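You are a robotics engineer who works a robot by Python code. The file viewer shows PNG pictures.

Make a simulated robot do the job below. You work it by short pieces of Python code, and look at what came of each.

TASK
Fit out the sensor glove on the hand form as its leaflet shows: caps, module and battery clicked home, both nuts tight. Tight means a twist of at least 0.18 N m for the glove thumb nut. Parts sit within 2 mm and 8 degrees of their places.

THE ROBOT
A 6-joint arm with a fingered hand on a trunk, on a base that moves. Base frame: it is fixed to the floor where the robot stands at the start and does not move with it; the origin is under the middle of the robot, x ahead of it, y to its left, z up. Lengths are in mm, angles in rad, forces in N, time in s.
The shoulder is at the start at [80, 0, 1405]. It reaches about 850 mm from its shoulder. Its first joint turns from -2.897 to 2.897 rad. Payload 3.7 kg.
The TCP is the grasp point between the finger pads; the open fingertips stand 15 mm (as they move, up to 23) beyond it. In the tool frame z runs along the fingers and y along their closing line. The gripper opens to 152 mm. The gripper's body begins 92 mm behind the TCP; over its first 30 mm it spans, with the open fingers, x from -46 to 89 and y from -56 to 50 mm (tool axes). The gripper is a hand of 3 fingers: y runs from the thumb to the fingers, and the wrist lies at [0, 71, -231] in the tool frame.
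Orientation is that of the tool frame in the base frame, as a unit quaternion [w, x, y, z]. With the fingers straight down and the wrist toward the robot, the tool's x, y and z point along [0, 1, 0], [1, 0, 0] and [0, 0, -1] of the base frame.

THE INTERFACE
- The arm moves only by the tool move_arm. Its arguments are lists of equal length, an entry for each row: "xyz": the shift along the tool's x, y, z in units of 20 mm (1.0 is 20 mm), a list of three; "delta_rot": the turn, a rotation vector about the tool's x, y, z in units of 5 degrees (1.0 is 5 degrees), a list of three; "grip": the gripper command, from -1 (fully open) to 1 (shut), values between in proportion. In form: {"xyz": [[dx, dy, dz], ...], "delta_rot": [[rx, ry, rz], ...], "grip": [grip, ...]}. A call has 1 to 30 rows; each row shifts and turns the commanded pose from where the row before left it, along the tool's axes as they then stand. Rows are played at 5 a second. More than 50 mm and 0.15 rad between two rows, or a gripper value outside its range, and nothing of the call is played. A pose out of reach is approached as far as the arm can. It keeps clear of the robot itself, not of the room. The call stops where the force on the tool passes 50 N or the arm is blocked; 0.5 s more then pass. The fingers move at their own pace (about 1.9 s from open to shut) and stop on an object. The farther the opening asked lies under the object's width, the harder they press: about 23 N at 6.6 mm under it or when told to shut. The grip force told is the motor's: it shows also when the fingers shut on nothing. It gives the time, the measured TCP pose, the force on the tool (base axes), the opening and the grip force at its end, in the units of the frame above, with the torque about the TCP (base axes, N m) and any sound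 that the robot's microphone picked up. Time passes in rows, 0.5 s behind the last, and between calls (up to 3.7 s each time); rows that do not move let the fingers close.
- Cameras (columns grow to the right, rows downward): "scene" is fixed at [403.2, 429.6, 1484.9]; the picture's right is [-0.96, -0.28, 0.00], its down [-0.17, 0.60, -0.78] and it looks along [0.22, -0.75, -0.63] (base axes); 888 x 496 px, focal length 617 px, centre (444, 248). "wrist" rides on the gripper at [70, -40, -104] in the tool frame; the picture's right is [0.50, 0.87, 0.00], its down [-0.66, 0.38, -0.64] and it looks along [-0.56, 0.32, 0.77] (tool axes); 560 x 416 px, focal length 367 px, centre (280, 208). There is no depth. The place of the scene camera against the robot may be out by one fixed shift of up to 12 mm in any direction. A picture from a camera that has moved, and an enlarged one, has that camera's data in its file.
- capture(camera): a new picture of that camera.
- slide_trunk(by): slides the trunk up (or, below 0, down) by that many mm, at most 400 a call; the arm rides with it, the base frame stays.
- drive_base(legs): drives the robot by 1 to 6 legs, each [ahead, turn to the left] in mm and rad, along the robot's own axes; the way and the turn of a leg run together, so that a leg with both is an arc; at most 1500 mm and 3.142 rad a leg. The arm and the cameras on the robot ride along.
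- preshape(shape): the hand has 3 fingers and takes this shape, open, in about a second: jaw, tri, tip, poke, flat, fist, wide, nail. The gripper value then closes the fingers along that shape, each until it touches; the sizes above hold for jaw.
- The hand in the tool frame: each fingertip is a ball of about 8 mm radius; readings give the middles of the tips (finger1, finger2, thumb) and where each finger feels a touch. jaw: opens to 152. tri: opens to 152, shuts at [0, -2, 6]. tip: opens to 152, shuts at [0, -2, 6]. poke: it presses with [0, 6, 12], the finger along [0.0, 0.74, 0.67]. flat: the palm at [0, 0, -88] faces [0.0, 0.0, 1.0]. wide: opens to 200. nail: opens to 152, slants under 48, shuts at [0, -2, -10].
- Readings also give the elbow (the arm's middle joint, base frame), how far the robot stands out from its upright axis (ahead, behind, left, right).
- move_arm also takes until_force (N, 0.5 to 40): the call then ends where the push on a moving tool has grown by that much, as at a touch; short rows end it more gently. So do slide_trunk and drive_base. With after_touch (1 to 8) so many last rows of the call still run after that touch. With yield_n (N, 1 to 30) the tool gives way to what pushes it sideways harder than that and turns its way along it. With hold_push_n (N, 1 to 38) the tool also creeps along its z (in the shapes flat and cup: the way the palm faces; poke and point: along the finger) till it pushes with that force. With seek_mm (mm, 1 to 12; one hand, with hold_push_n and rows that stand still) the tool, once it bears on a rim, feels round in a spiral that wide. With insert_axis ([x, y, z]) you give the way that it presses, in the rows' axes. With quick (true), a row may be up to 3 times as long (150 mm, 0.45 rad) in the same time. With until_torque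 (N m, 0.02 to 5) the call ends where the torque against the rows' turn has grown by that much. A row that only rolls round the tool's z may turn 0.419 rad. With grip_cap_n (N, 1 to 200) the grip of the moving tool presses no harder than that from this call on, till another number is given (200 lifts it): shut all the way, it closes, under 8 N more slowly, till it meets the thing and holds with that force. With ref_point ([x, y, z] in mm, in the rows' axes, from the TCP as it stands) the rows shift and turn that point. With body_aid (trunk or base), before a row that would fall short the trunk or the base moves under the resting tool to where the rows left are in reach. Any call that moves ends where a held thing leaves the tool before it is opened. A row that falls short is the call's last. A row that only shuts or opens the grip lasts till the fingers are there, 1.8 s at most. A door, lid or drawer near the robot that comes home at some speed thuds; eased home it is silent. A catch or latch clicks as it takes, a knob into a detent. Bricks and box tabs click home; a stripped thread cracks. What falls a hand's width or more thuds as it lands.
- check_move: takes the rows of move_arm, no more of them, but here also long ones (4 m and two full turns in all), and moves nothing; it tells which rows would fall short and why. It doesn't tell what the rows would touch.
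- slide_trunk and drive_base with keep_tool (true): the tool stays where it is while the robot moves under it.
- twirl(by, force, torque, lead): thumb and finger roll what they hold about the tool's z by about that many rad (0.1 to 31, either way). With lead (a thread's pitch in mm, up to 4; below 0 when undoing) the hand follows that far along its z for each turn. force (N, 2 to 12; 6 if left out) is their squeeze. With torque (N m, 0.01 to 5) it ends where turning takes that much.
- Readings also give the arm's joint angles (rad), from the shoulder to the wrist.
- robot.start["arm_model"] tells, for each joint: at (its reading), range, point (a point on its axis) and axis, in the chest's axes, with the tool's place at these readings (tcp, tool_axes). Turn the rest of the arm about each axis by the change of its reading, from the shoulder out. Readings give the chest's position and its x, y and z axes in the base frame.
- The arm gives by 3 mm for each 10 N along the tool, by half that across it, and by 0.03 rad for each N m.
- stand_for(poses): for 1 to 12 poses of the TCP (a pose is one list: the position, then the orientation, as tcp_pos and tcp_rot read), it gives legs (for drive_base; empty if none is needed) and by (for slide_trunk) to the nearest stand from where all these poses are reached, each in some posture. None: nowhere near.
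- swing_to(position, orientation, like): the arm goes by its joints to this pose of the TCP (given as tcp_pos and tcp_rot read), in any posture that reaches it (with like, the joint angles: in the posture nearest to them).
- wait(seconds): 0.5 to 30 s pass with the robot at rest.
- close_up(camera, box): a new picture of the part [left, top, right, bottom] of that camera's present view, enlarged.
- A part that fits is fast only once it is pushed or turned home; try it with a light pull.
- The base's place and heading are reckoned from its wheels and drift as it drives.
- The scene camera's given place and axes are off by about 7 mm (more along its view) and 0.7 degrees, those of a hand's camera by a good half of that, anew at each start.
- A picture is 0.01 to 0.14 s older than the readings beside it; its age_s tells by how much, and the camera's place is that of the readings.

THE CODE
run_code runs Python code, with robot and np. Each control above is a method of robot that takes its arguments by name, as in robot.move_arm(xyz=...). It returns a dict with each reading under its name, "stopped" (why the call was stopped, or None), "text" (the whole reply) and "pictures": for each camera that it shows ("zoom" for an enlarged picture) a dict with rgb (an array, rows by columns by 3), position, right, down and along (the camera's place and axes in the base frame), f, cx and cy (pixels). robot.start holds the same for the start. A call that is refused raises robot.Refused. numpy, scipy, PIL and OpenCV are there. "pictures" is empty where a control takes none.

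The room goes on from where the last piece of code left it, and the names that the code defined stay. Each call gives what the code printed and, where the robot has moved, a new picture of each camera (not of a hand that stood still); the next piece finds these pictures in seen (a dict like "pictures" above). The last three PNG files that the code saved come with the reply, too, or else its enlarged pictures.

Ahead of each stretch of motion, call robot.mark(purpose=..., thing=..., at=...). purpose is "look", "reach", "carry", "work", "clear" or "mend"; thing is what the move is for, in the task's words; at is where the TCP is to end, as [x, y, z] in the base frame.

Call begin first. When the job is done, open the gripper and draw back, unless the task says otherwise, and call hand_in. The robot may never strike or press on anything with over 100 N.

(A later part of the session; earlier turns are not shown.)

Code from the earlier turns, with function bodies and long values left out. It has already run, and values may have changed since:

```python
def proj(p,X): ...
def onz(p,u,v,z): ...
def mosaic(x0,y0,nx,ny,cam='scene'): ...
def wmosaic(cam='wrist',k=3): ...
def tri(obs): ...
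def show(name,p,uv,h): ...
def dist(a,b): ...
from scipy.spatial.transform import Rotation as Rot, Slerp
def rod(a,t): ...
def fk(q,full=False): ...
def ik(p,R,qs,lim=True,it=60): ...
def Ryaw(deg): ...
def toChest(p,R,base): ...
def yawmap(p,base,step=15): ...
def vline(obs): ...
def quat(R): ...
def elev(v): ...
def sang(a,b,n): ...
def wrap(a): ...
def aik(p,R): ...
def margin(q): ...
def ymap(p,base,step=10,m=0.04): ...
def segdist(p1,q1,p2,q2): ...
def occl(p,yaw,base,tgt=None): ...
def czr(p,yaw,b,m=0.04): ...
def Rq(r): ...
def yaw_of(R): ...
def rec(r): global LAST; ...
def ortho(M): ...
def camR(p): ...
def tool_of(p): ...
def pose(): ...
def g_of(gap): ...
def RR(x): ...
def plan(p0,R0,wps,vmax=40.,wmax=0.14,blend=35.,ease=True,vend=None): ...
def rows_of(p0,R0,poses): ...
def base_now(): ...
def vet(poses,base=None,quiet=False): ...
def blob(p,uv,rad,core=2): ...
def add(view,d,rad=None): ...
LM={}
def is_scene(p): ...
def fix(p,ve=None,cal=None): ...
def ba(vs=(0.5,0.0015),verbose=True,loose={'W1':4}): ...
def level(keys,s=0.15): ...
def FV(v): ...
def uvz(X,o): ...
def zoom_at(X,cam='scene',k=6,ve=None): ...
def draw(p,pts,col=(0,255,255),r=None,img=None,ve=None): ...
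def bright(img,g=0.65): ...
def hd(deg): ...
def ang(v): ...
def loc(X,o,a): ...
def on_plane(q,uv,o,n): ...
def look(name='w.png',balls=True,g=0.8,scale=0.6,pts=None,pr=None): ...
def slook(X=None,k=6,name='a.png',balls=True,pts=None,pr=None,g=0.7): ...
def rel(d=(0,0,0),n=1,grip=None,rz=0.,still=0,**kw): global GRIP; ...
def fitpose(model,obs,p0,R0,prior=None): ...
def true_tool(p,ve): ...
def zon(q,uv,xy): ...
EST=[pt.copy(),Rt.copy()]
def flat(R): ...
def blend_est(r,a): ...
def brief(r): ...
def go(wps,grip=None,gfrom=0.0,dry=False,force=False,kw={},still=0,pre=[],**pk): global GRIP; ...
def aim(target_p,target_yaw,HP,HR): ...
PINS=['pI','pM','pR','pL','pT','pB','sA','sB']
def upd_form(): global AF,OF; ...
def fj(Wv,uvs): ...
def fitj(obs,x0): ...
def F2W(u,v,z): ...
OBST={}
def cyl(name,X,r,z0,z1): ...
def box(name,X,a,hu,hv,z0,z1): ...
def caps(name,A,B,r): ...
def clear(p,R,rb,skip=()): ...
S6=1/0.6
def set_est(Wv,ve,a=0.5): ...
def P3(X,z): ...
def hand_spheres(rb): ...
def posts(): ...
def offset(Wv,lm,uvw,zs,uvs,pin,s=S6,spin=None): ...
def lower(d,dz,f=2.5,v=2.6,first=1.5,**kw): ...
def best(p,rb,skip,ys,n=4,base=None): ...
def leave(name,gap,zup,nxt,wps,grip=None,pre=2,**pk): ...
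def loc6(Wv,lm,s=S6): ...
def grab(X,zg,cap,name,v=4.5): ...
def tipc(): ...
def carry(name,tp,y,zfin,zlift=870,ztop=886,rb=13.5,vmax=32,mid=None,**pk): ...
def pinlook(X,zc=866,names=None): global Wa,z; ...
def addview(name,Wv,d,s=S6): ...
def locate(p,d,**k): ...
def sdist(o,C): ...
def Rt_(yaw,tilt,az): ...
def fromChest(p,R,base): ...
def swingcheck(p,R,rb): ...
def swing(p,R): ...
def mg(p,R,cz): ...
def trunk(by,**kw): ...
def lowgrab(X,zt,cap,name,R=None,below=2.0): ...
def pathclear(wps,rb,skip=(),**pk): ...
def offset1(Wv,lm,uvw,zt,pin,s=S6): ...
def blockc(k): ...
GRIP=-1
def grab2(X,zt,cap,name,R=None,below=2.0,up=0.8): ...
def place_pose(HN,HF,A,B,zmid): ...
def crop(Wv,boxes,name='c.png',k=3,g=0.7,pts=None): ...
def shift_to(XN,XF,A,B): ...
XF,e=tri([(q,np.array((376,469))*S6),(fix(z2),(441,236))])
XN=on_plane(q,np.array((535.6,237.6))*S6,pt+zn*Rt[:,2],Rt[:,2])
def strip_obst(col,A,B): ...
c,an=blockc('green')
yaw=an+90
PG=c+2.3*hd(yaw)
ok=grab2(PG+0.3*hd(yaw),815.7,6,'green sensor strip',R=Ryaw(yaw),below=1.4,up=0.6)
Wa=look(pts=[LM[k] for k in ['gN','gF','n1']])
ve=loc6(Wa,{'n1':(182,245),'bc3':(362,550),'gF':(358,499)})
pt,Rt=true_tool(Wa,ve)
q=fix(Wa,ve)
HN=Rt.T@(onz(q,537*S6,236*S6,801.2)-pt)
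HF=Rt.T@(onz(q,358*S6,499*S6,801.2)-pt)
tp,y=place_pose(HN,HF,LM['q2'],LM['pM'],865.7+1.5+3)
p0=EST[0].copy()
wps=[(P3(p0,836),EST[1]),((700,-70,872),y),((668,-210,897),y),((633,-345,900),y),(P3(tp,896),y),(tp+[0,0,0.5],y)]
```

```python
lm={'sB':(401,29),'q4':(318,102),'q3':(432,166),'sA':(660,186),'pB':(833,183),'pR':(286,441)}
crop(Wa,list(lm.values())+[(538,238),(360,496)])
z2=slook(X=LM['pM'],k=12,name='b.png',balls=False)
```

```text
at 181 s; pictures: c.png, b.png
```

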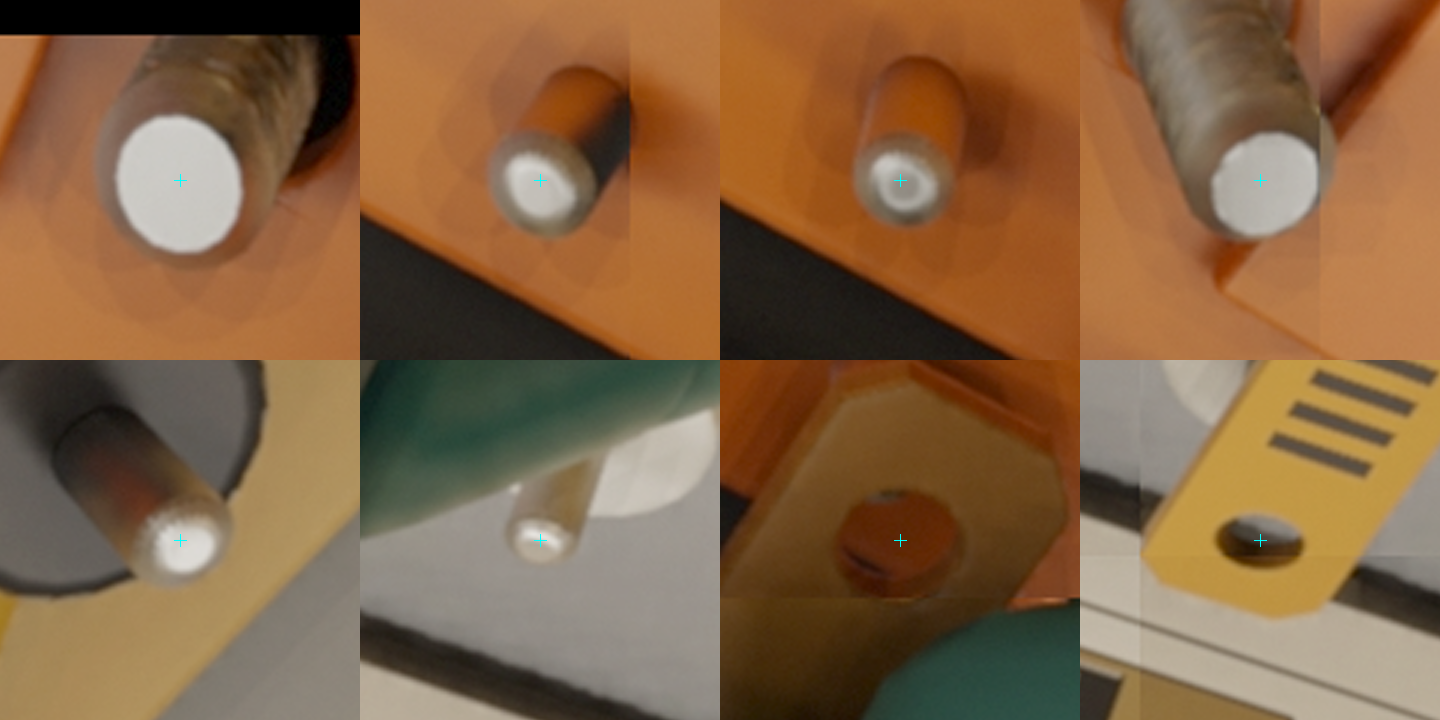

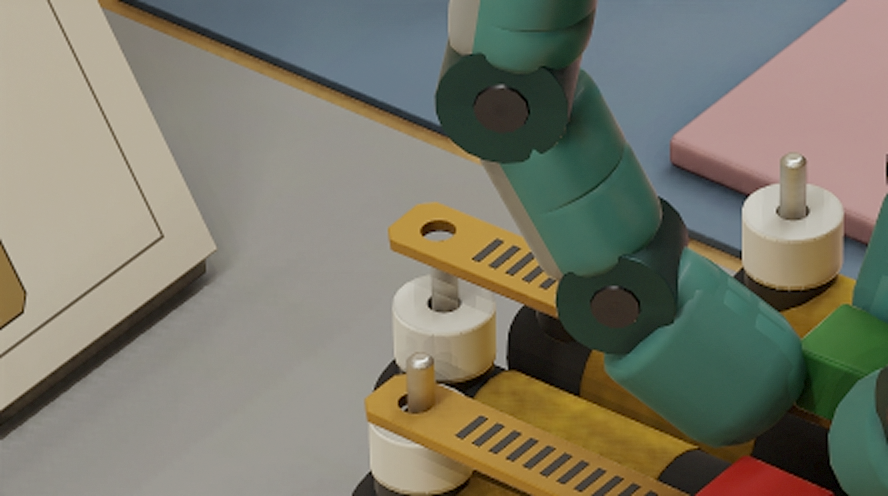

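```python
lm={'sB':(400.8,29.8),'q4':(318,103),'q3':(432.4,166),'sA':(661.2,186.8),'pB':(833.8,184),'pR':(286,441.4)}
def holes(lm,uN,uF,sF,L,A,B,zs=None):
    global XN,XF,HN,HF,ve,q
    ve=loc6(Wa,lm); pt,Rt=true_tool(Wa,ve); q=fix(Wa,ve)
    XF,e=tri([(q,np.array(uF)*S6),(fix(zs or z2),sF)]); HF=Rt.T@(XF-pt)
    from scipy.optimize import brentq
    f=lambda zn: np.linalg.norm(on_plane(q,np.array(uN)*S6,pt+zn*Rt[:,2],Rt[:,2])-XF)-L
    for zn in (12.5,13.5,14.5,15.5):
        X=on_plane(q,np.array(uN)*S6,pt+zn*Rt[:,2],Rt[:,2]); print('  zn',zn,'L %.2f'%np.linalg.norm(X-XF),'near->pin',A-X)
    print('far',XF,HF,'miss %.2f'%e[0],'far->pin',B-XF)
    return pt,Rt
pt,Rt=holes(lm,(538,239.4),(360,496.2),(438.5,229.5),96,LM['q2'],LM['pM'])
print(proj(fix(z2),LM['pM']),proj(fix(z2),LM['pI']),proj(fix(z2),LM['pL']))
```

```text
locate worst px 5.1
tool [ 627.91 -370.71  884.09] yaw 70.51 [0.06 0.  ] | est was [-0.82 -0.34  1.34] 70.52 [-0.02 -0.04]
  zn 12.5 L 96.39 near->pin [-0.42 -0.73 -7.05]
  zn 13.5 L 95.93 near->pin [-0.94 -0.89 -6.05]
  zn 14.5 L 95.49 near->pin [-1.46 -1.05 -5.05]
  zn 15.5 L 95.05 near->pin [-1.98 -1.2  -4.05]
far [ 697.83 -397.86  869.22] [-74.96  -2.28  14.95] miss 0.19 far->pin [-0.4  -0.96 -3.64]
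[444.28 248.21] [419.83 360.12] [792.65 160.08]
at 181 s; pictures: none, as the robot has not moved
```

```python
r=lower(np.array([-0.62,-0.92]),7.6,f=2.0,v=2.2,first=1.0)
Wa=look(balls=False); z2=slook(X=0.5*(LM['q2']+LM['pM']),k=7,name='b.png',balls=False)
```

```text
rows 4 min margin 0.75 at 0 max jump 0.01 q_end [ 0.68  0.29  0.    1.22 -0.66 -1.23 -1.89]
t 182.8 p [626.4, -371.4, 878.3] yaw 70.7 F [-0.2, 0.0, -0.4] M [-0.02, 0.03, -0.02] gap 16.3 ff 5.7 tips [[13.3, 7.6, 7.1], [-13.2, 8.0, 6.5], [0.0, -15.7, 5.3]]
   > touch: [[9.0, 3.7, 6.1], [-9.0, 2.8, 7.2], [-0.1, -8.8, 6.4]]
   read-est [-0.25  0.14  1.29] [-0.03  0.13  0.11]
at 183 s; pictures: scene, wrist, w.png, b.png
```

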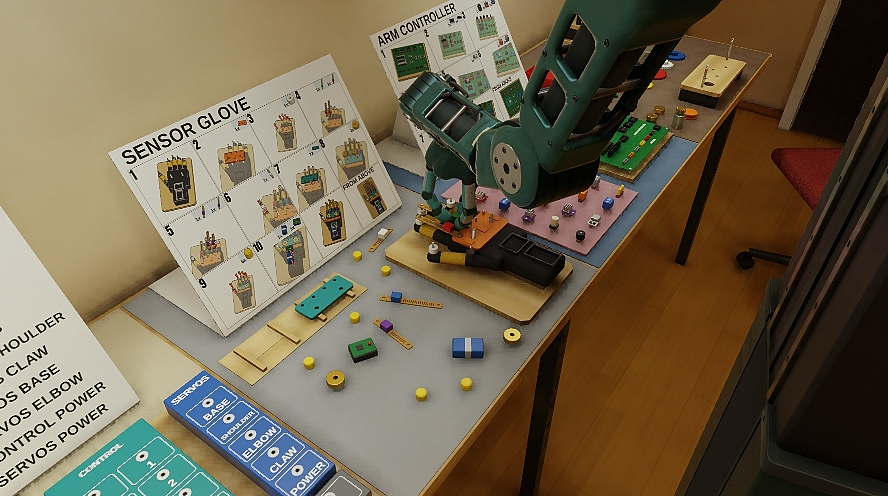

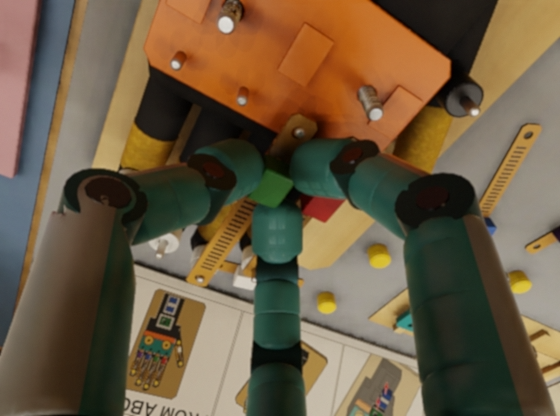

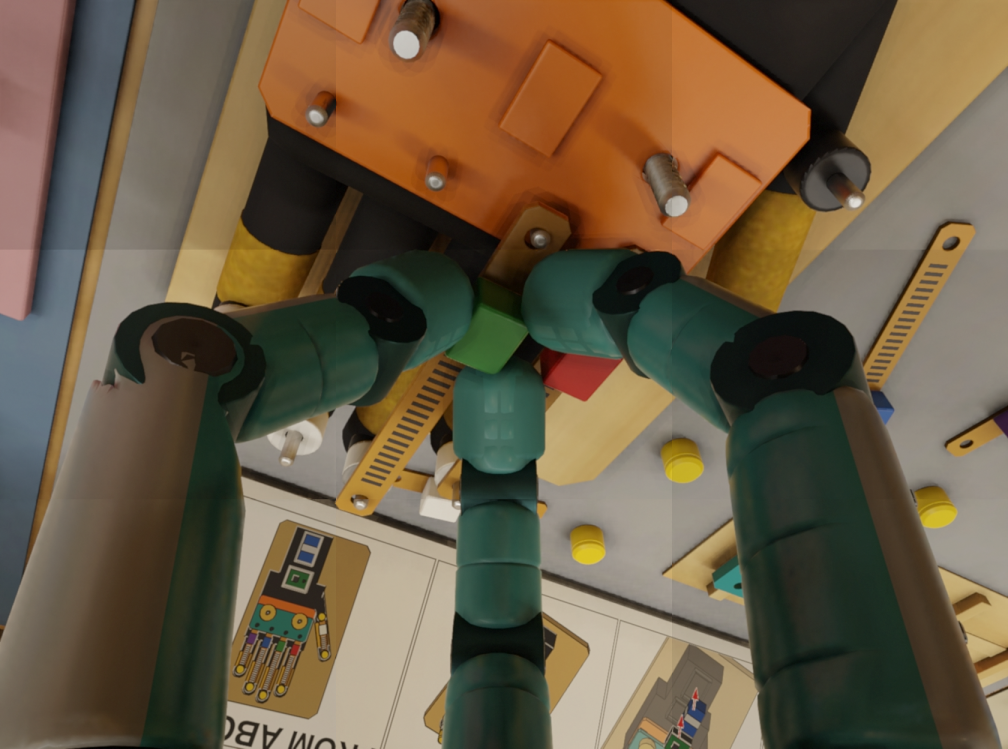

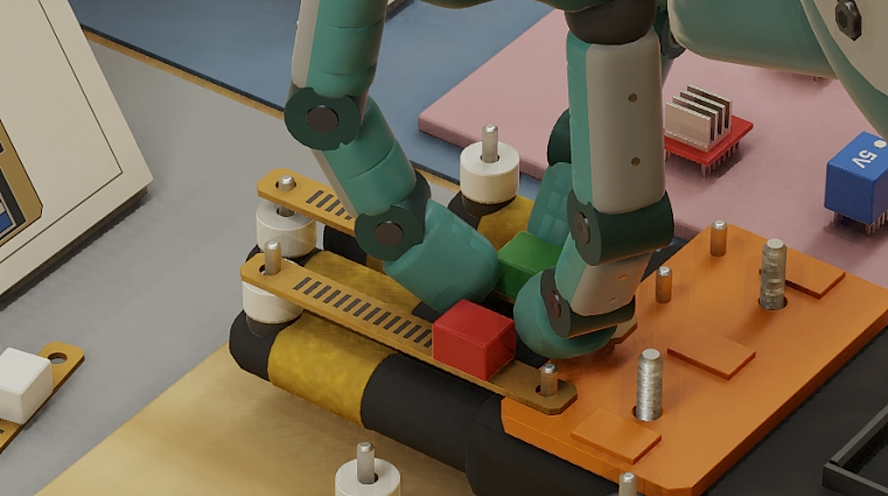

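```python
r=lower(np.zeros(2),4.2,f=2.0,v=2.2,first=1.0)
c,an=blockc('blue'); print(c,an)
cz=1474.6
for X in [(684,-224,850),(684,-224,900),(660,-300,900),(640,-350,900),(620,-395,900),(620,-395,875)]:
    print(X,[(yy,mg(np.array(X,float),yy,cz)) for yy in range(40,-190,-20)])
```

```text
rows 2 min margin 0.78 at 0 max jump 0.01 q_end [ 0.68  0.29  0.    1.2  -0.66 -1.22 -1.88]
t 183.7 p [626.7, -371.4, 872.9] yaw 70.5 F [-0.4, 0.3, 0.0] M [0.01, 0.02, 0.01] gap 16.2 ff 5.7 tips [[13.3, 7.6, 7.1], [-13.2, 8.0, 6.5], [0.0, -15.7, 5.3]]
   > touch: [[9.0, 3.4, 6.7], [-8.7, 4.2, 7.6], [0.0, -9.3, 6.3]]
   read-est [-0.07 -0.17  0.08] [-0.08  0.1   0.  ]
[ 684.54 -224.57  801.  ] -174.50095689450785
(684, -224, 850) [(40, 0.28), (20, 0.16), (0, 0.08), (-20, 0.05), (-40, 0.04), (-60, 0.07), (-80, 0.13), (-100, 0.24), (-120, 0.4), (-140, 0.59), (-160, 0.81), (-180, 0.73)]
(684, -224, 900) [(40, 0.11), (20, -0.04), (0, -0.14), (-20, -0.2), (-40, -0.21), (-60, -0.16), (-80, -0.07), (-100, 0.07), (-120, 0.24), (-140, 0.44), (-160, 0.65), (-180, 0.63)]
(660, -300, 900) [(40, 0.25), (20, 0.09), (0, -0.02), (-20, -0.09), (-40, -0.12), (-60, -0.11), (-80, -0.06), (-100, 0.04), (-120, 0.18), (-140, 0.36), (-160, 0.56), (-180, 0.76)]
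(640, -350, 900) [(40, 0.35), (20, 0.2), (0, 0.08), (-20, 0.02), (-40, -0.0), (-60, -0.0), (-80, 0.02), (-100, 0.07), (-120, 0.18), (-140, 0.34), (-160, 0.52), (-180, 0.72)]
(620, -395, 900) [(40, 0.45), (20, 0.3), (0, 0.21), (-20, 0.22), (-40, -1.0), (-60, -1.0), (-80, -1.0), (-100, 0.2), (-120, 0.23), (-140, 0.35), (-160, 0.51), (-180, 0.7)]
(620, -395, 875) [(40, 0.54), (20, 0.41), (0, -1.0), (-20, -1.0), (-40, -1.0), (-60, -1.0), (-80, -1.0), (-100, -1.0), (-120, 0.39), (-140, 0.45), (-160, 0.6), (-180, 0.79)]
at 184 s; pictures: scene, wrist
```

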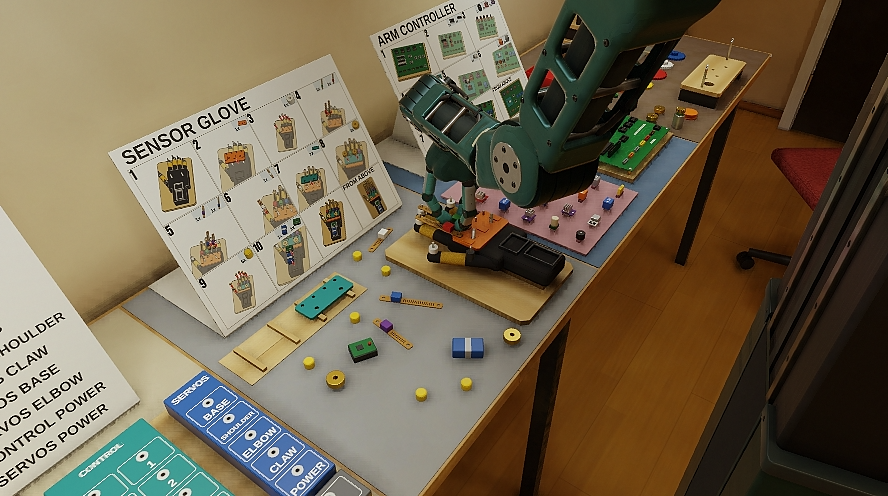

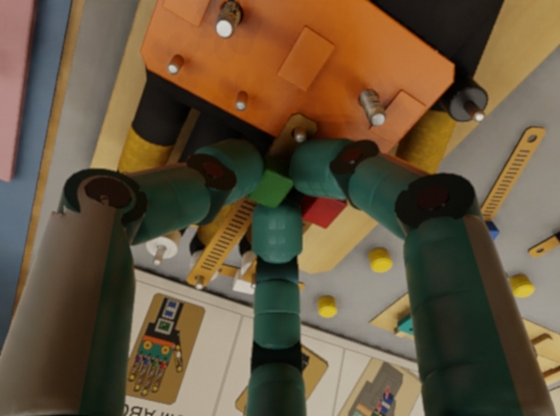

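```python
yaw=35.5; PG=c+2.4*hd(yaw+60+180)
print(clear(P3(PG,816),Ryaw(yaw),23,skip=('strip_blue','block_blue')), mg(P3(PG,829),yaw,cz))
wps=[((648,-318,897),58),((676,-250,875),41),(P3(PG,850),yaw),(P3(PG,829),yaw)]
cl=pathclear([(P3(EST[0],892),EST[1])]+wps,22,blend=22,skip=('block_red','strip_red','op0','op1')); print(cl)
print([ (rb,clear(EST[0],EST[1],rb)) for rb in (15.5,17,19,21)])
```

```text
(11.5, 'block_purple') 0.34
(2.9, 'pT', 33)
[(15.5, (-1.0, 'op0')), (17, (-1.7, 'op0')), (19, (-2.7, 'op0')), (21, (-3.4, 'op0'))]
at 184 s; pictures: none, as the robot has not moved
```

```python
def release(name,gap,wps,nxt,zup=None,grip=None,rise=(0.6,2.2),gfrom=0.3,**pk):
    """open a little while starting to rise, then flow on along wps (one call)"""
    global GRIP
    p0,R0=EST[0].copy(),EST[1].copy()
    robot.mark(purpose='clear',thing=name,at=[float(p0[0]),float(p0[1]),float(zup)])
    first=[(p0+[0,0,h],R0) for h in rise]
    poses=first+plan(first[-1][0],R0,[(P3(p0,zup),R0)]+wps,**pk); ok=vet(poses)
    if not ok: print('NOT MOVED'); return None
    xyz,rot=rows_of(p0,R0,poses); n=len(xyz)
    k0=next(i for i,(p,_) in enumerate(poses) if p[2]>=zup-6)+1
    g=[g_of(gap) if (grip is None or i<max(k0,gfrom*n)) else grip for i in range(n)]
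    if nxt: robot.mark(purpose='reach',thing=nxt,at=[float(x) for x in wps[-1][0]])
    for i in range(0,n,30):
        r=robot.move_arm(xyz=xyz[i:i+30],delta_rot=rot[i:i+30],grip=g[i:i+30])
        if r['stopped']: break
    GRIP=g[-1]; rec(r); EST[0],EST[1]=poses[-1][0].copy(),poses[-1][1].copy(); blend_est(r,0.4); return r
wps=[((648,-318,902),58),((678,-248,880),41),(P3(PG,852),yaw),(P3(PG,829),yaw)]
print(pathclear([(P3(EST[0],894),EST[1])]+wps,22,blend=22,skip=('block_red','strip_red','op0','op1')))
robot.mark(purpose='clear',thing='green sensor strip',at=[float(EST[0][0]),float(EST[0][1]),894.])
r=go([(EST[0]+[0,0,2.4],EST[1])],grip=g_of(21.5),vmax=1.3,ease=False)
z2=slook(X=0.5*(LM['q2']+LM['pM']),k=7,name='b.png',balls=False)
```

```text
(3.8, 'sA', 1)
rows 2 min margin 0.78 at 1 max jump 0.01 q_end [ 0.68  0.29  0.    1.21 -0.66 -1.23 -1.88]
t 184.5 p [628.6, -372.1, 875.3] yaw 70.7 F [-0.5, -0.2, -0.7] M [0.03, 0.01, 0.0] gap 19.2 ff 0.1 tips [[14.7, 8.5, 5.8], [-14.6, 8.2, 6.1], [0.5, -17.7, 4.8]]
   read-est [ 1.61 -0.84  0.86] [-0.03  0.1   0.05]
at 184 s; pictures: scene, wrist, b.png
```

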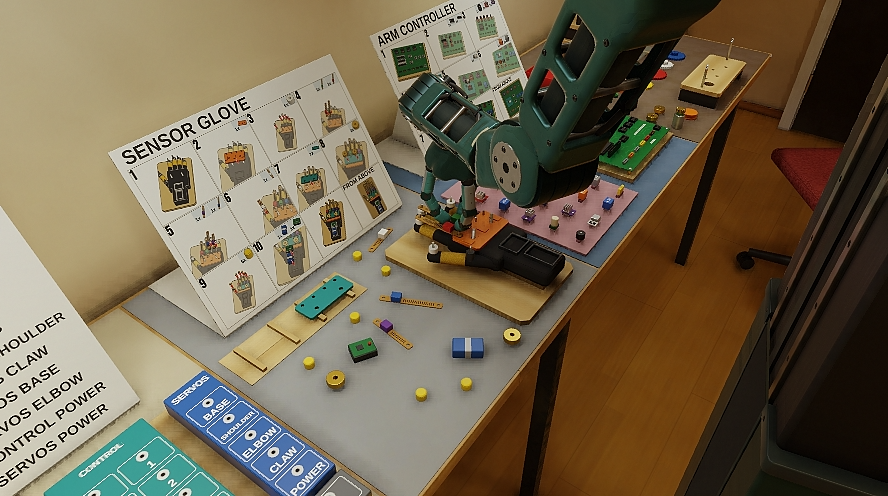

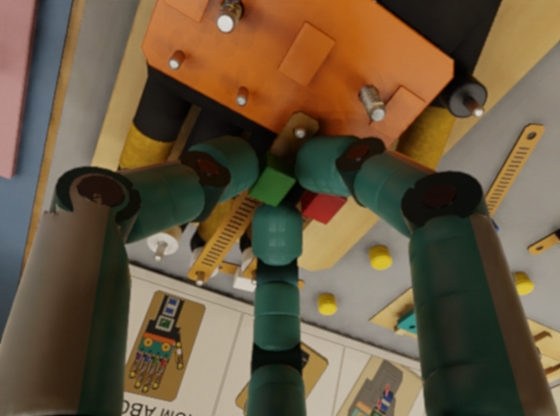

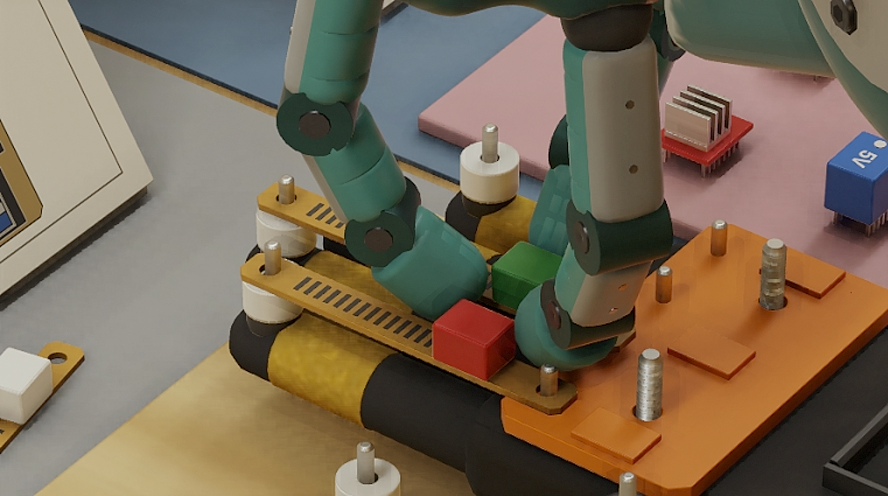

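```python
robot.mark(purpose='reach',thing='blue sensor strip',at=[float(PG[0]),float(PG[1]),829.])
r=go([(P3(EST[0],896),EST[1])]+wps,grip=g_of(26),gfrom=0.35,vmax=34,blend=20)
strip_obst('green',LM['q2'],LM['pM'])
Wa=look(pts=[LM[k] for k in ['bN','bF','uN','uF','tA','tB','t1','t4']]); z=slook(X=P3(c,810),pts=[LM['bN'],LM['bF']])
```

```text
rows 9 min margin 0.24 at 5 max jump 0.18 q_end [ 0.3   0.38  0.    0.89 -0.59 -1.66 -0.96]
t 186.6 p [683.3, -226.3, 829.3] yaw 35.4 F [0.6, 0.3, 0.7] M [0.01, -0.03, -0.02] gap 25.2 ff 0.1 tips [[17.8, 11.2, 6.6], [-18.0, 9.9, 5.4], [-0.5, -20.9, 5.3]]
   read-est [-1.29  0.52  0.  ] [ 0.16 -0.02 -0.15]
at 187 s; pictures: scene, wrist, w.png, a.png
```

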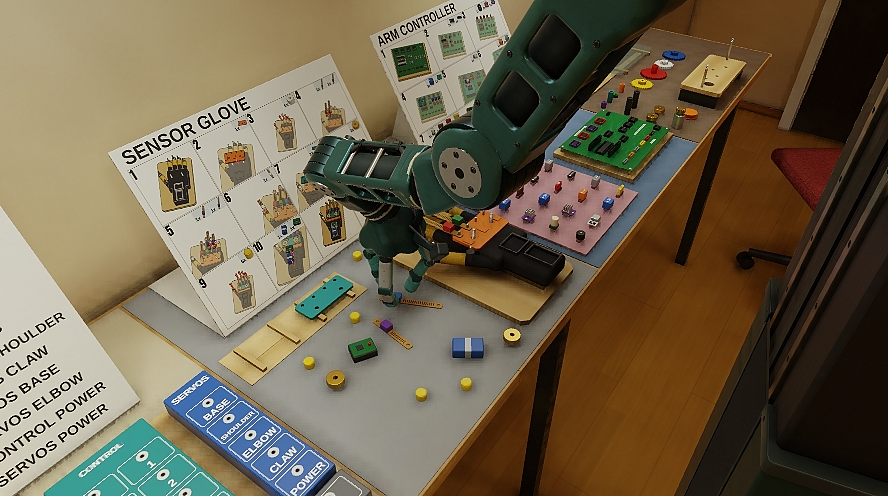

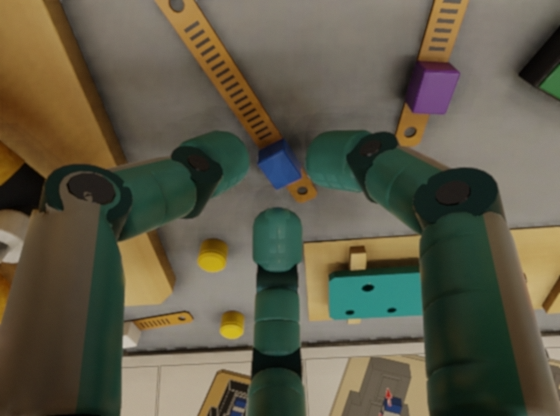

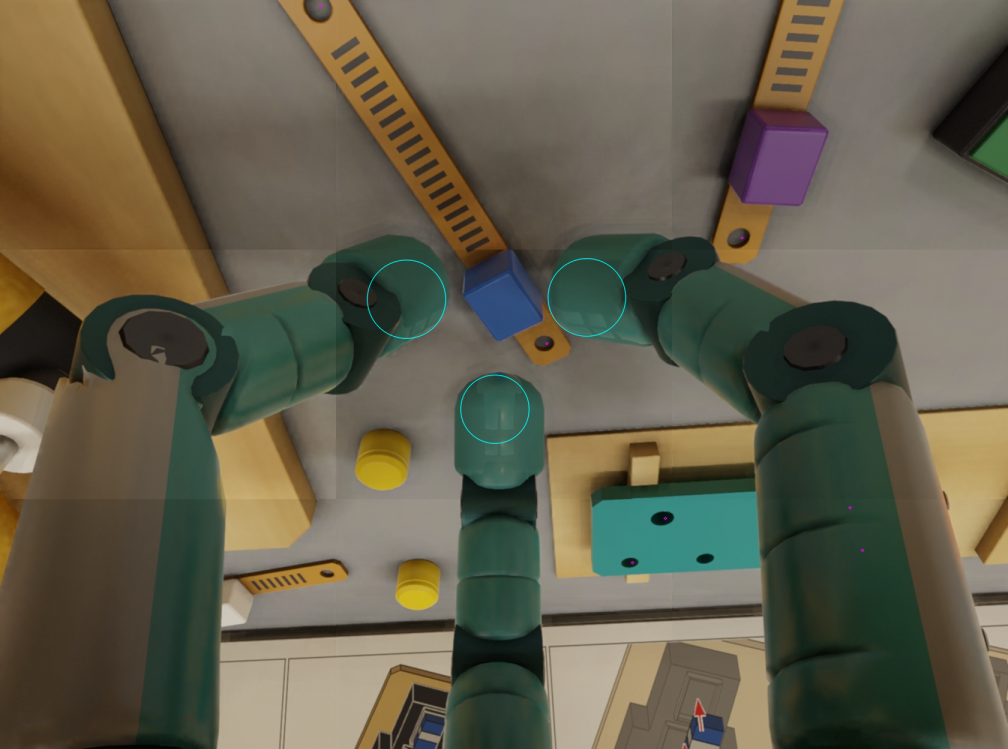

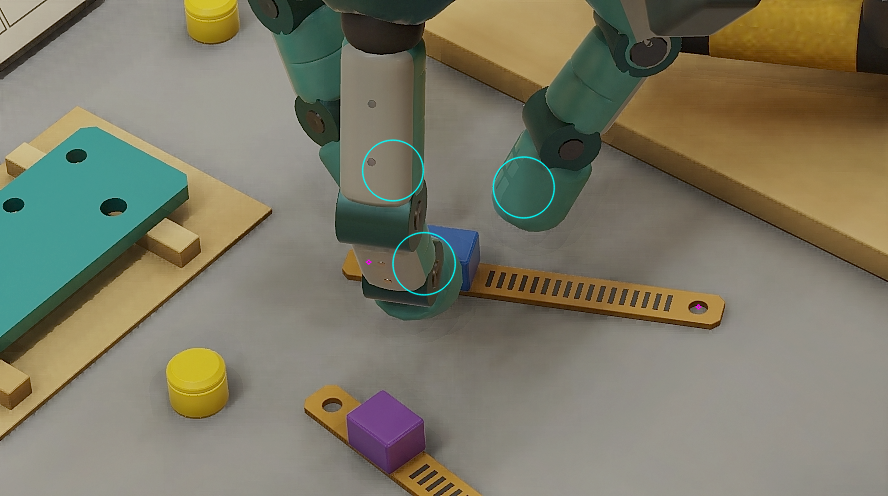

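```python
ve=loc6(Wa,{'bN':(544,343),'bF':(318,7),'uN':(738,237),'tB':(662,518),'t4':(629,562),'t3':(705,558),'wF':(327,573)})
q=fix(Wa,ve); print(np.mean([onz(q,u*S6,v*S6,811.6) for u,v in [(465,293),(513,270),(543,317),(500,340)]],0), c)
ok=grab2(PG,815.7,6,'blue sensor strip',R=Ryaw(yaw),below=1.4,up=0.6)
print(ok)
Wa=look(pts=[LM[k] for k in ['bN','bF','uN','uF','tA','tB','t1','t4']]); z=slook(X=P3(c,810),pts=[LM['bN'],LM['bF']],balls=False)
```

```text
locate worst px 1.5
tool [ 683.73 -225.79  829.36] yaw 35.38 [-0.04  0.09] | est was [ 0.53 -0.97 -0.36] 35.44 [0.01 0.06]
[ 684.37 -223.97  811.6 ] [ 684.54 -224.57  801.  ]
t 188.6 p [685.8, -229.2, 816.8] yaw 35.6 F [0.4, 0.0, 0.3] M [0.0, 0.0, 0.01] gap 26.1 ff 0.1 tips [[17.8, 11.2, 6.6], [-18.7, 10.7, 6.1], [-0.5, -20.9, 5.3]]
   > stopped in row 7: the force on the tool changed by as much as was asked; the commanded pose now lies on the row's line, as far along as the tool got
z 816.0492293857494 stopped in row 7: the force on the tool changed by as much as was asked; the commanded pose now lies on the row's line, as far along as the tool got
t 189.5 p [684.4, -229.5, 816.1] yaw 35.6 F [0.1, -0.2, -0.2] M [-0.01, 0.03, 0.0] gap 12.6 ff 5.5 tips [[13.8, 8.3, 7.2], [-13.7, 8.5, 6.3], [-1.3, -14.8, 7.4]]
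   > mean force: [0.22, -0.58, 1.04]
   > touch: [[7.5, 5.0, 6.9], [-7.5, 5.7, 7.0], [0.7, -7.5, 7.2]]
True
at 189 s; pictures: scene, wrist, w.png, a.png
```

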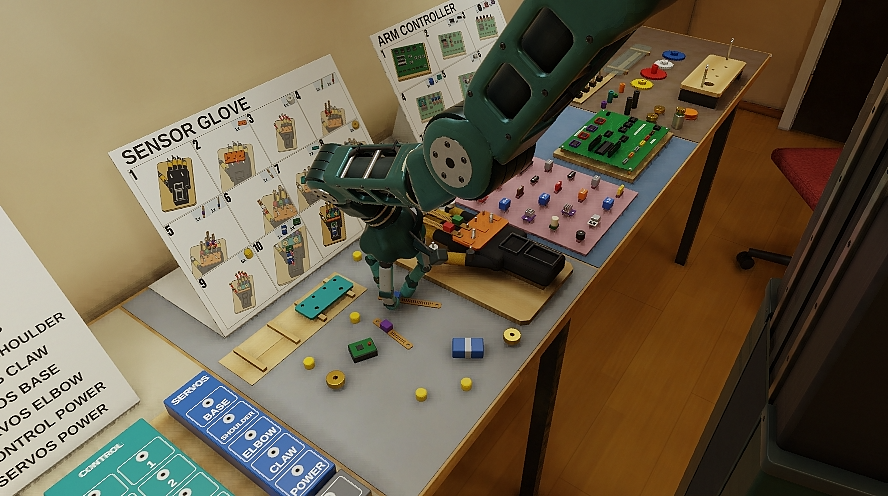

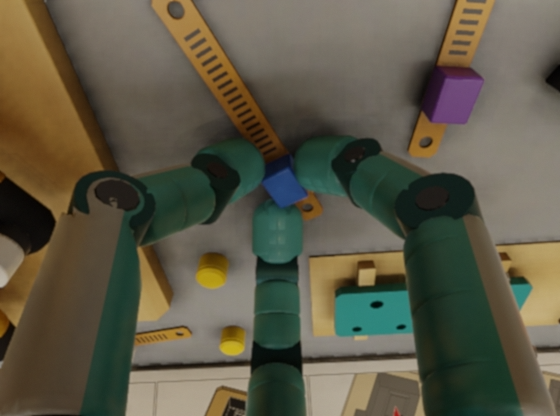

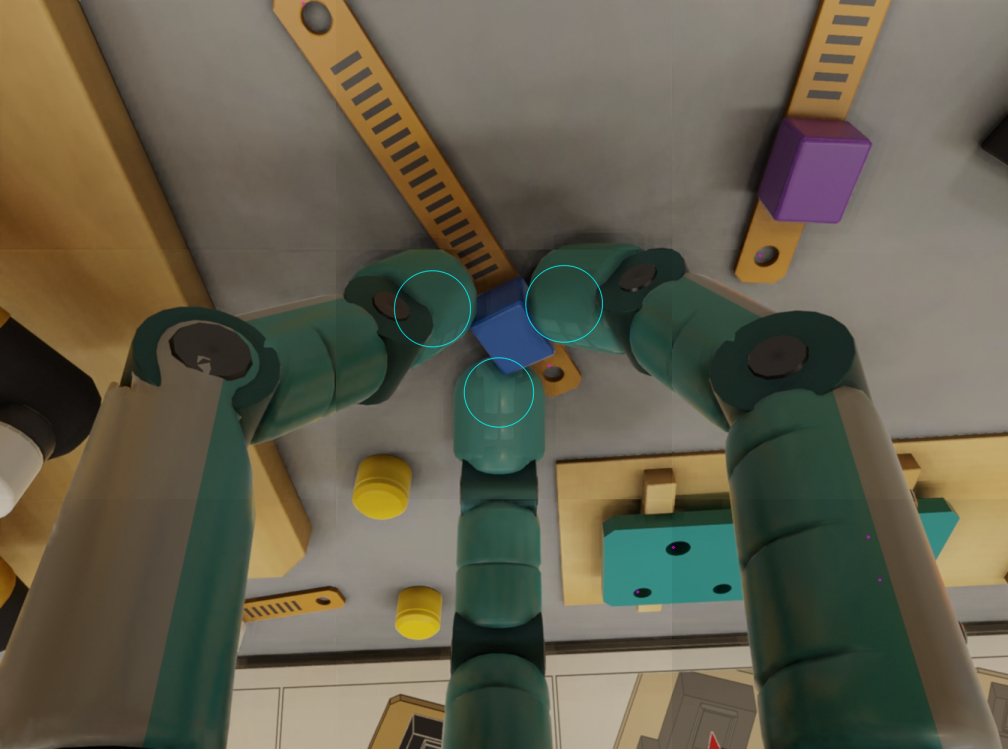

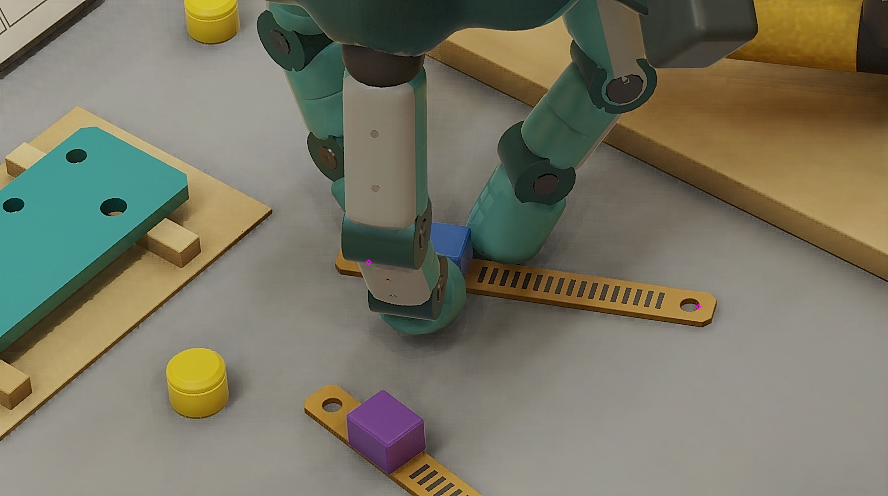

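```python
ve=loc6(Wa,{'uN':(766,256),'tB':(678,548),'t4':(642,592),'t3':(722,588),'wF':(323,601)})
pt,Rt=true_tool(Wa,ve); q=fix(Wa,ve)
HN=Rt.T@(onz(q,554*S6,373*S6,801.2)-pt); HF=Rt.T@(onz(q,317*S6,18*S6,801.2)-pt); print(HN,HF,np.linalg.norm(HF-HN))
HN0,HF0=HN.copy(),HF.copy()
tp,y=place_pose(HN,HF,LM['q3'],LM['pR'],865.7+1.5+3); y-=360; print(tp,y)
for k in ['strip_blue','block_blue']: OBST.pop(k,None)
def stripclear(wps,HN,HF,skip=(),**pk):
    P=plan(EST[0],EST[1],wps,**{**pk,'vmax':4,'wmax':0.014,'ease':False}); d=(HF-HN)/np.linalg.norm(HF-HN); s=np.cross(d,[0,0,1])
    pts=np.array([HN-6.5*d+t*(HF-HN+13*d)+k*6*s+[0,0,1.5] for t in np.linspace(0,1,15) for k in (-1,1)])
    out=[]
    for i,(p,R) in enumerate(P):
        C=pts@R.T+p; dd={k:float(sdist(o,C).min()) for k,o in OBST.items() if k not in skip}; k=min(dd,key=dd.get); out.append((round(dd[k],1),k,i))
    return out
p0=EST[0].copy()
wps=[(P3(p0,834),yaw_of(EST[1])),((688,-230,842),0),((690,-232,843),-45),((686,-232,860),-90),((668,-270,893),-130),((640,-345,903),-162),(P3(tp,898),y),(tp+[0,0,0.5],y)]
print(pathclear(wps,15.5,blend=25)); o=stripclear(wps,HN,HF,blend=25); print(min(o[:-6]),o[::20])
r=go(wps,vmax=36,blend=25,dry=True)
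```

```text
locate worst px 0.6
tool [ 685.39 -228.59  816.45] yaw 35.47 [0.13 0.1 ] | est was [-0.62  1.63 -0.28] 35.50 [0. 0.]
[-8.4  20.79 15.31] [ 36.52 -55.75  15.1 ] 88.75130302215845
[ 620.78 -393.5   885.4 ] -169.203346638703
(4.8, 'block_green', 266)
(12.9, 'pT', 217) [(30.8, 'board', 0), (36.0, 'c6', 20), (30.0, 'c6', 40), (26.2, 'c6', 60), (18.1, 'block_purple', 80), (14.7, 'block_purple', 100), (19.6, 'block_purple', 120), (26.4, 'c1', 140), (32.1, 'c1', 160), (25.4, 'spT', 180), (17.4, 'pT', 200), (12.9, 'pT', 220), (17.9, 'block_red', 240), (14.2, 'block_green', 260)]
rows 29 min margin 0.11 at 13 max jump 0.13 q_end [ 1.03  0.38  0.    1.11  0.69 -1.36  1.71]
NOT MOVED
every row is in reach
fingertips at the last pose, as now bent (base frame): [[617.0, -409.0, 879.0], [611.0, -382.0, 879.0], [637.0, -391.0, 879.0]]
at 189 s; pictures: scene, wrist
```

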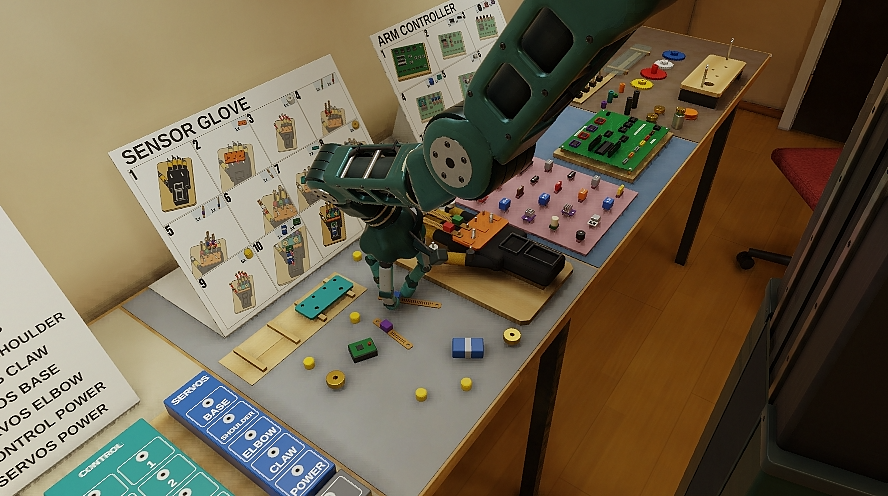

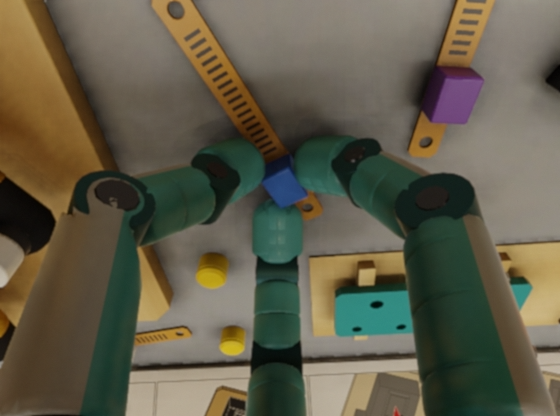

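```python
robot.mark(purpose='carry',thing='blue sensor strip',at=[float(tp[0]),float(tp[1]),873])
r=go(wps,vmax=36,blend=25)
pinlook(0.5*(LM['q3']+LM['pR']),names=PINS+['q1','q2','q3','q4'])
```

```text
rows 29 min margin 0.11 at 13 max jump 0.13 q_end [ 1.03  0.38  0.    1.11  0.69 -1.36  1.71]
t 195.8 p [621.4, -392.3, 885.6] yaw -169.1 F [-0.4, -0.3, 0.9] M [0.0, 0.01, 0.01] gap 14.8 ff 6.1 tips [[13.0, 7.9, 5.6], [-12.8, 8.0, 6.9], [0.0, -14.6, 5.4]]
   > touch: [[7.8, 4.6, 5.2], [-6.7, 5.2, 6.1], [-0.1, -7.9, 6.2]]
   read-est [2.01 1.26 0.18] [0.2  0.32 0.11]
at 196 s; pictures: scene, wrist, w.png, a.png
```

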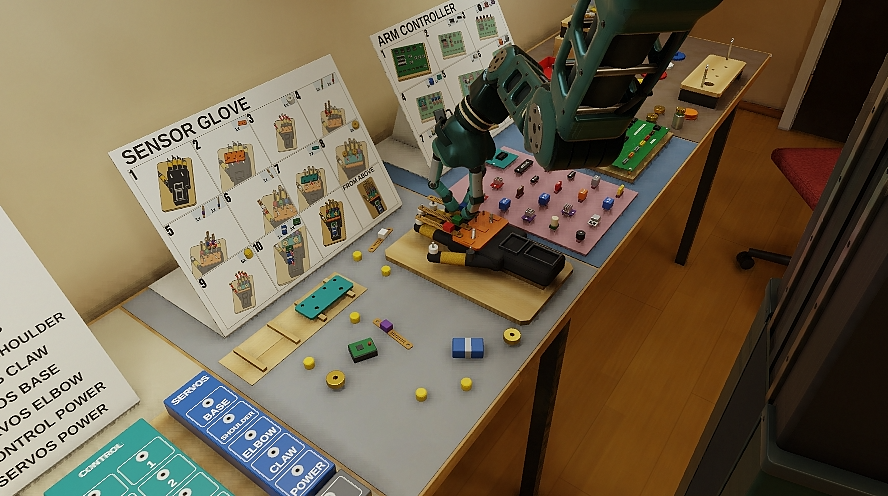

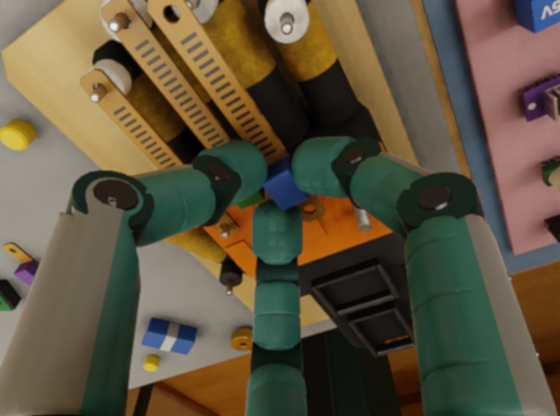

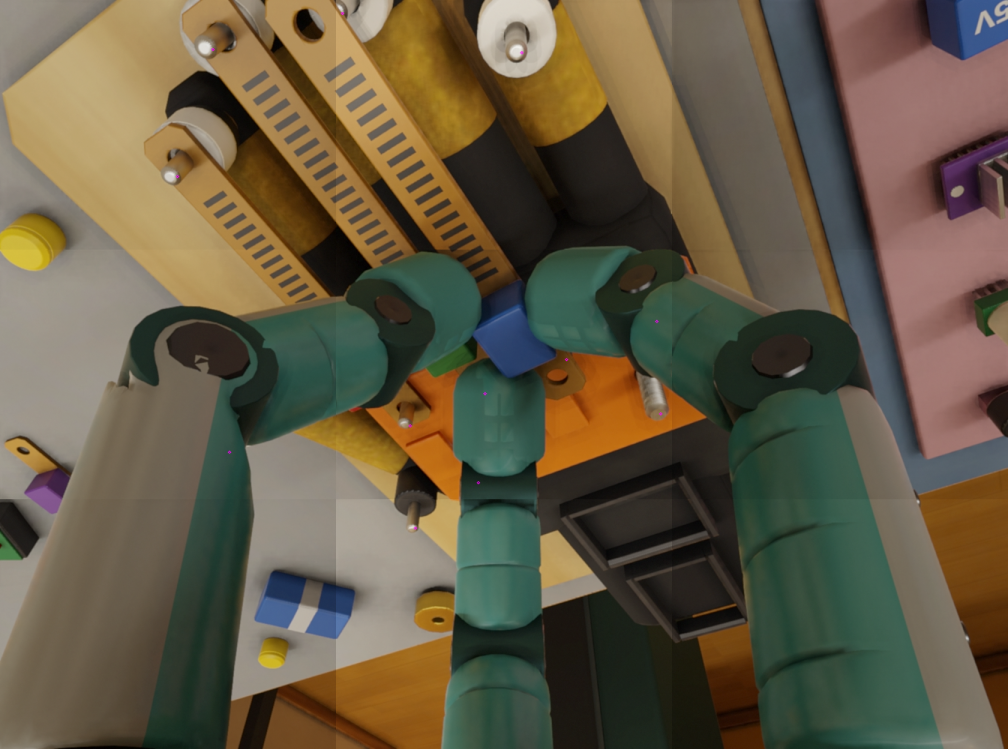

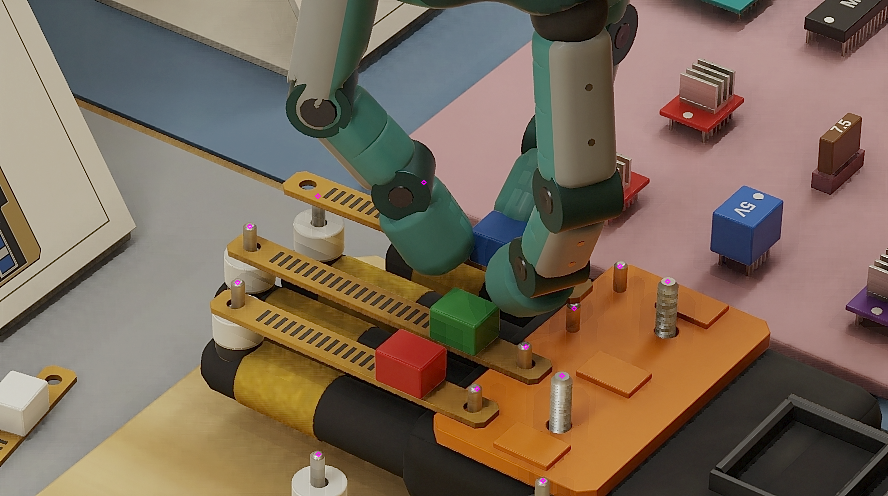

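```python
W_sock=Wa
lm={'pM':(204,48),'pI':(170,176),'pL':(516,54),'q1':(405,424),'pB':(413,527),'sB':(657,411)}
crop(Wa,list(lm.values())+[(558,377),(308,25)])
z2=slook(X=LM['pR'],k=12,name='b.png',balls=False)
```

```text
at 196 s; pictures: c.png, b.png
```

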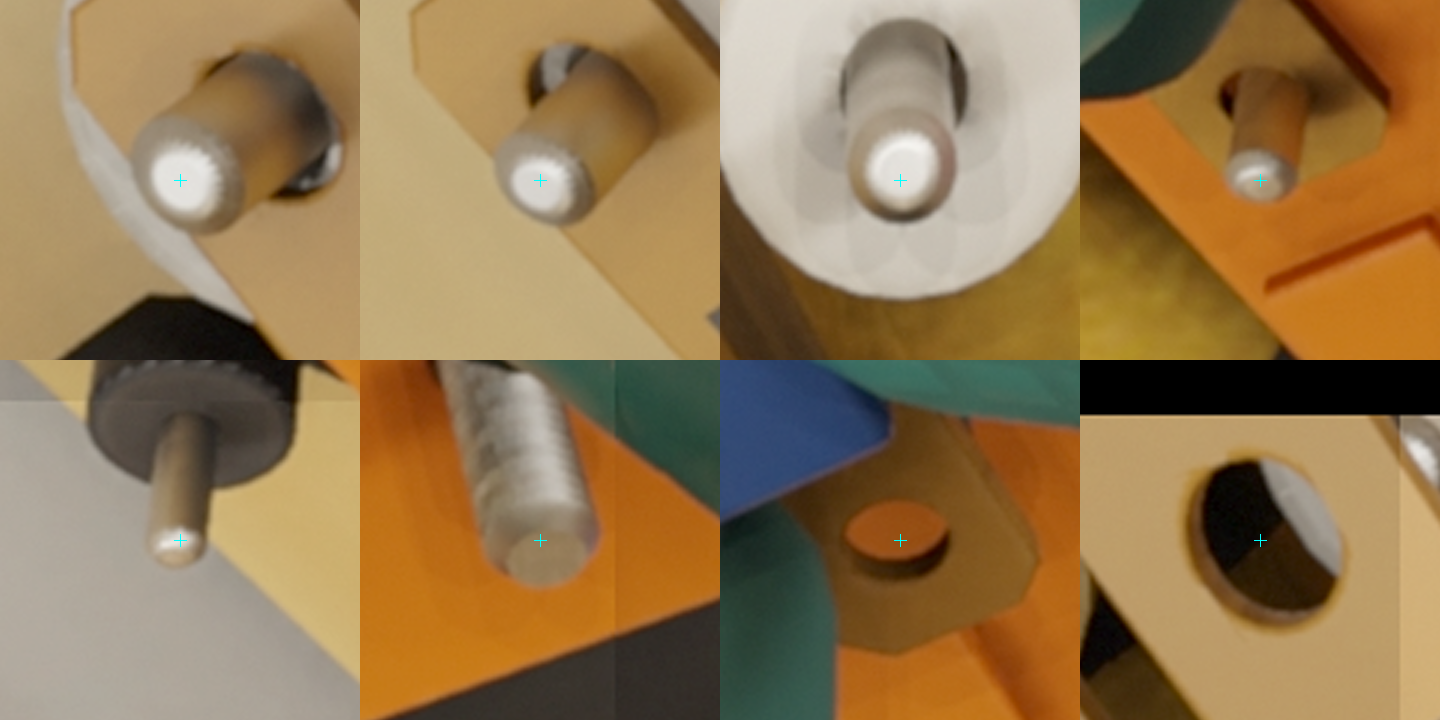

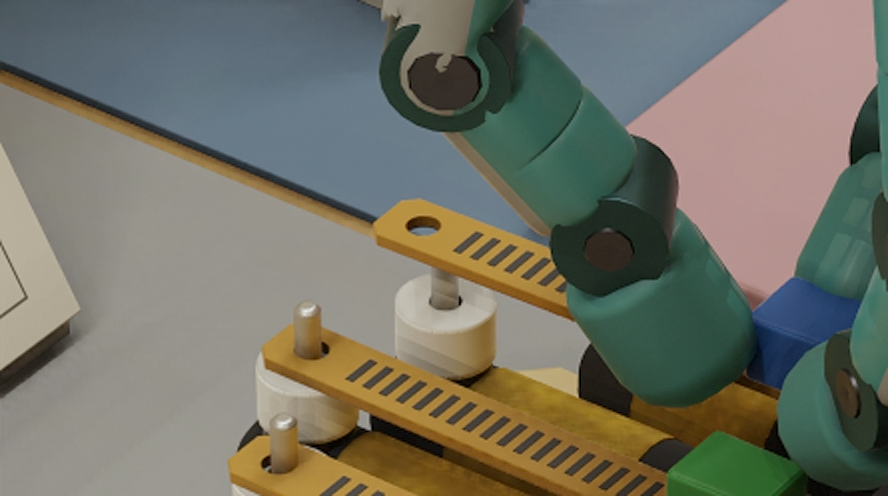

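```python
lm={'pM':(204.2,48),'pI':(170,176.2),'pL':(516.4,51.6),'q1':(405,424),'pB':(412.4,528),'sB':(658.4,414.6)}
pt,Rt=holes(lm,(557.4,377),(309,25.4),(423.5,225),89,LM['q3'],LM['pR'])
print(proj(fix(z2),LM['pM']),proj(fix(z2),LM['pI']),proj(fix(z2),LM['pR']))
addview('W27',Wa,lm)
```

```text
locate worst px 2.9
tool [ 623.11 -392.56  885.79] yaw -169.06 [-0.48  0.6 ] | est was [-1.53 -0.43  0.19] -169.16 [-0.13  0.08]
  zn 12.5 L 88.08 near->pin [-3.18  0.45 -9.5 ]
  zn 13.5 L 88.84 near->pin [-2.54 -0.12 -8.51]
  zn 14.5 L 89.62 near->pin [-1.9  -0.7  -7.52]
  zn 15.5 L 90.41 near->pin [-1.26 -1.27 -6.53]
far [ 685.11 -416.24  871.24] [ 35.18 -56.47  13.78] miss 0.11 far->pin [-2.04 -2.93 -5.58]
[307.71 308.76] [283.3  420.49] [443.8  248.13]
at 196 s; pictures: none, as the robot has not moved
```

```python
XN=on_plane(q,np.array((557.4,377))*S6,pt+13.9*Rt[:,2],Rt[:,2]); HN=Rt.T@(XN-pt)
d,Rz=shift_to(XN,XF,LM['q3'],LM['pR'])
dz=XF[2]-1.5-(865.7+1.5)
r=go([(EST[0]+P3(d,-dz),Rz@EST[1])],vmax=3,ease=False,kw=dict(until_force=2.5))
Wa=wmosaic(); q=fix(Wa,ve)
names=['pM','pI','pL','q1','pB','sB']
def guess(Wv,names,p=None,R=None):
    """pixel guesses of landmarks if the tool is at EST"""
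    t,Rm=tool_of(Wv); p=EST[0] if p is None else p; R=EST[1] if R is None else R
    v=np.r_[p-t,Rot.from_matrix(R@Rm.T).as_rotvec()]; qq=fix(Wv,v)
    return {k:tuple(np.round(proj(qq,LM[k])/S6).astype(int).tolist()) for k in names}
g=guess(Wa,names); print(g)
crop(Wa,list(g.values())+[(557,377),(309,25)])
z2=slook(X=LM['pR'],k=12,name='b.png',balls=False)
```

```text
shift [-1.89 -1.13] turn -1.51 length diff 1.06
rows 2 min margin 0.66 at 0 max jump 0.01 q_end [ 1.03  0.38  0.    1.1   0.69 -1.34  1.72]
t 196.5 p [618.7, -395.2, 882.3] yaw -170.3 F [0.0, -0.6, 0.5] M [0.01, -0.03, -0.01] gap 14.8 ff 6.4 tips [[13.0, 7.9, 5.6], [-12.8, 8.0, 6.9], [0.0, -14.6, 5.4]]
   > touch: [[8.8, 5.1, 6.5], [-6.8, 5.9, 5.4], [-0.3, -7.7, 5.5]]
   read-est [-1.13 -1.33 -1.05] [-0.21 -0.    0.21]
{'pM': (180, 59), 'pI': (152, 189), 'pL': (495, 53), 'q1': (401, 435), 'pB': (411, 537), 'sB': (654, 418)}
at 197 s; pictures: scene, wrist, c.png, b.png
```

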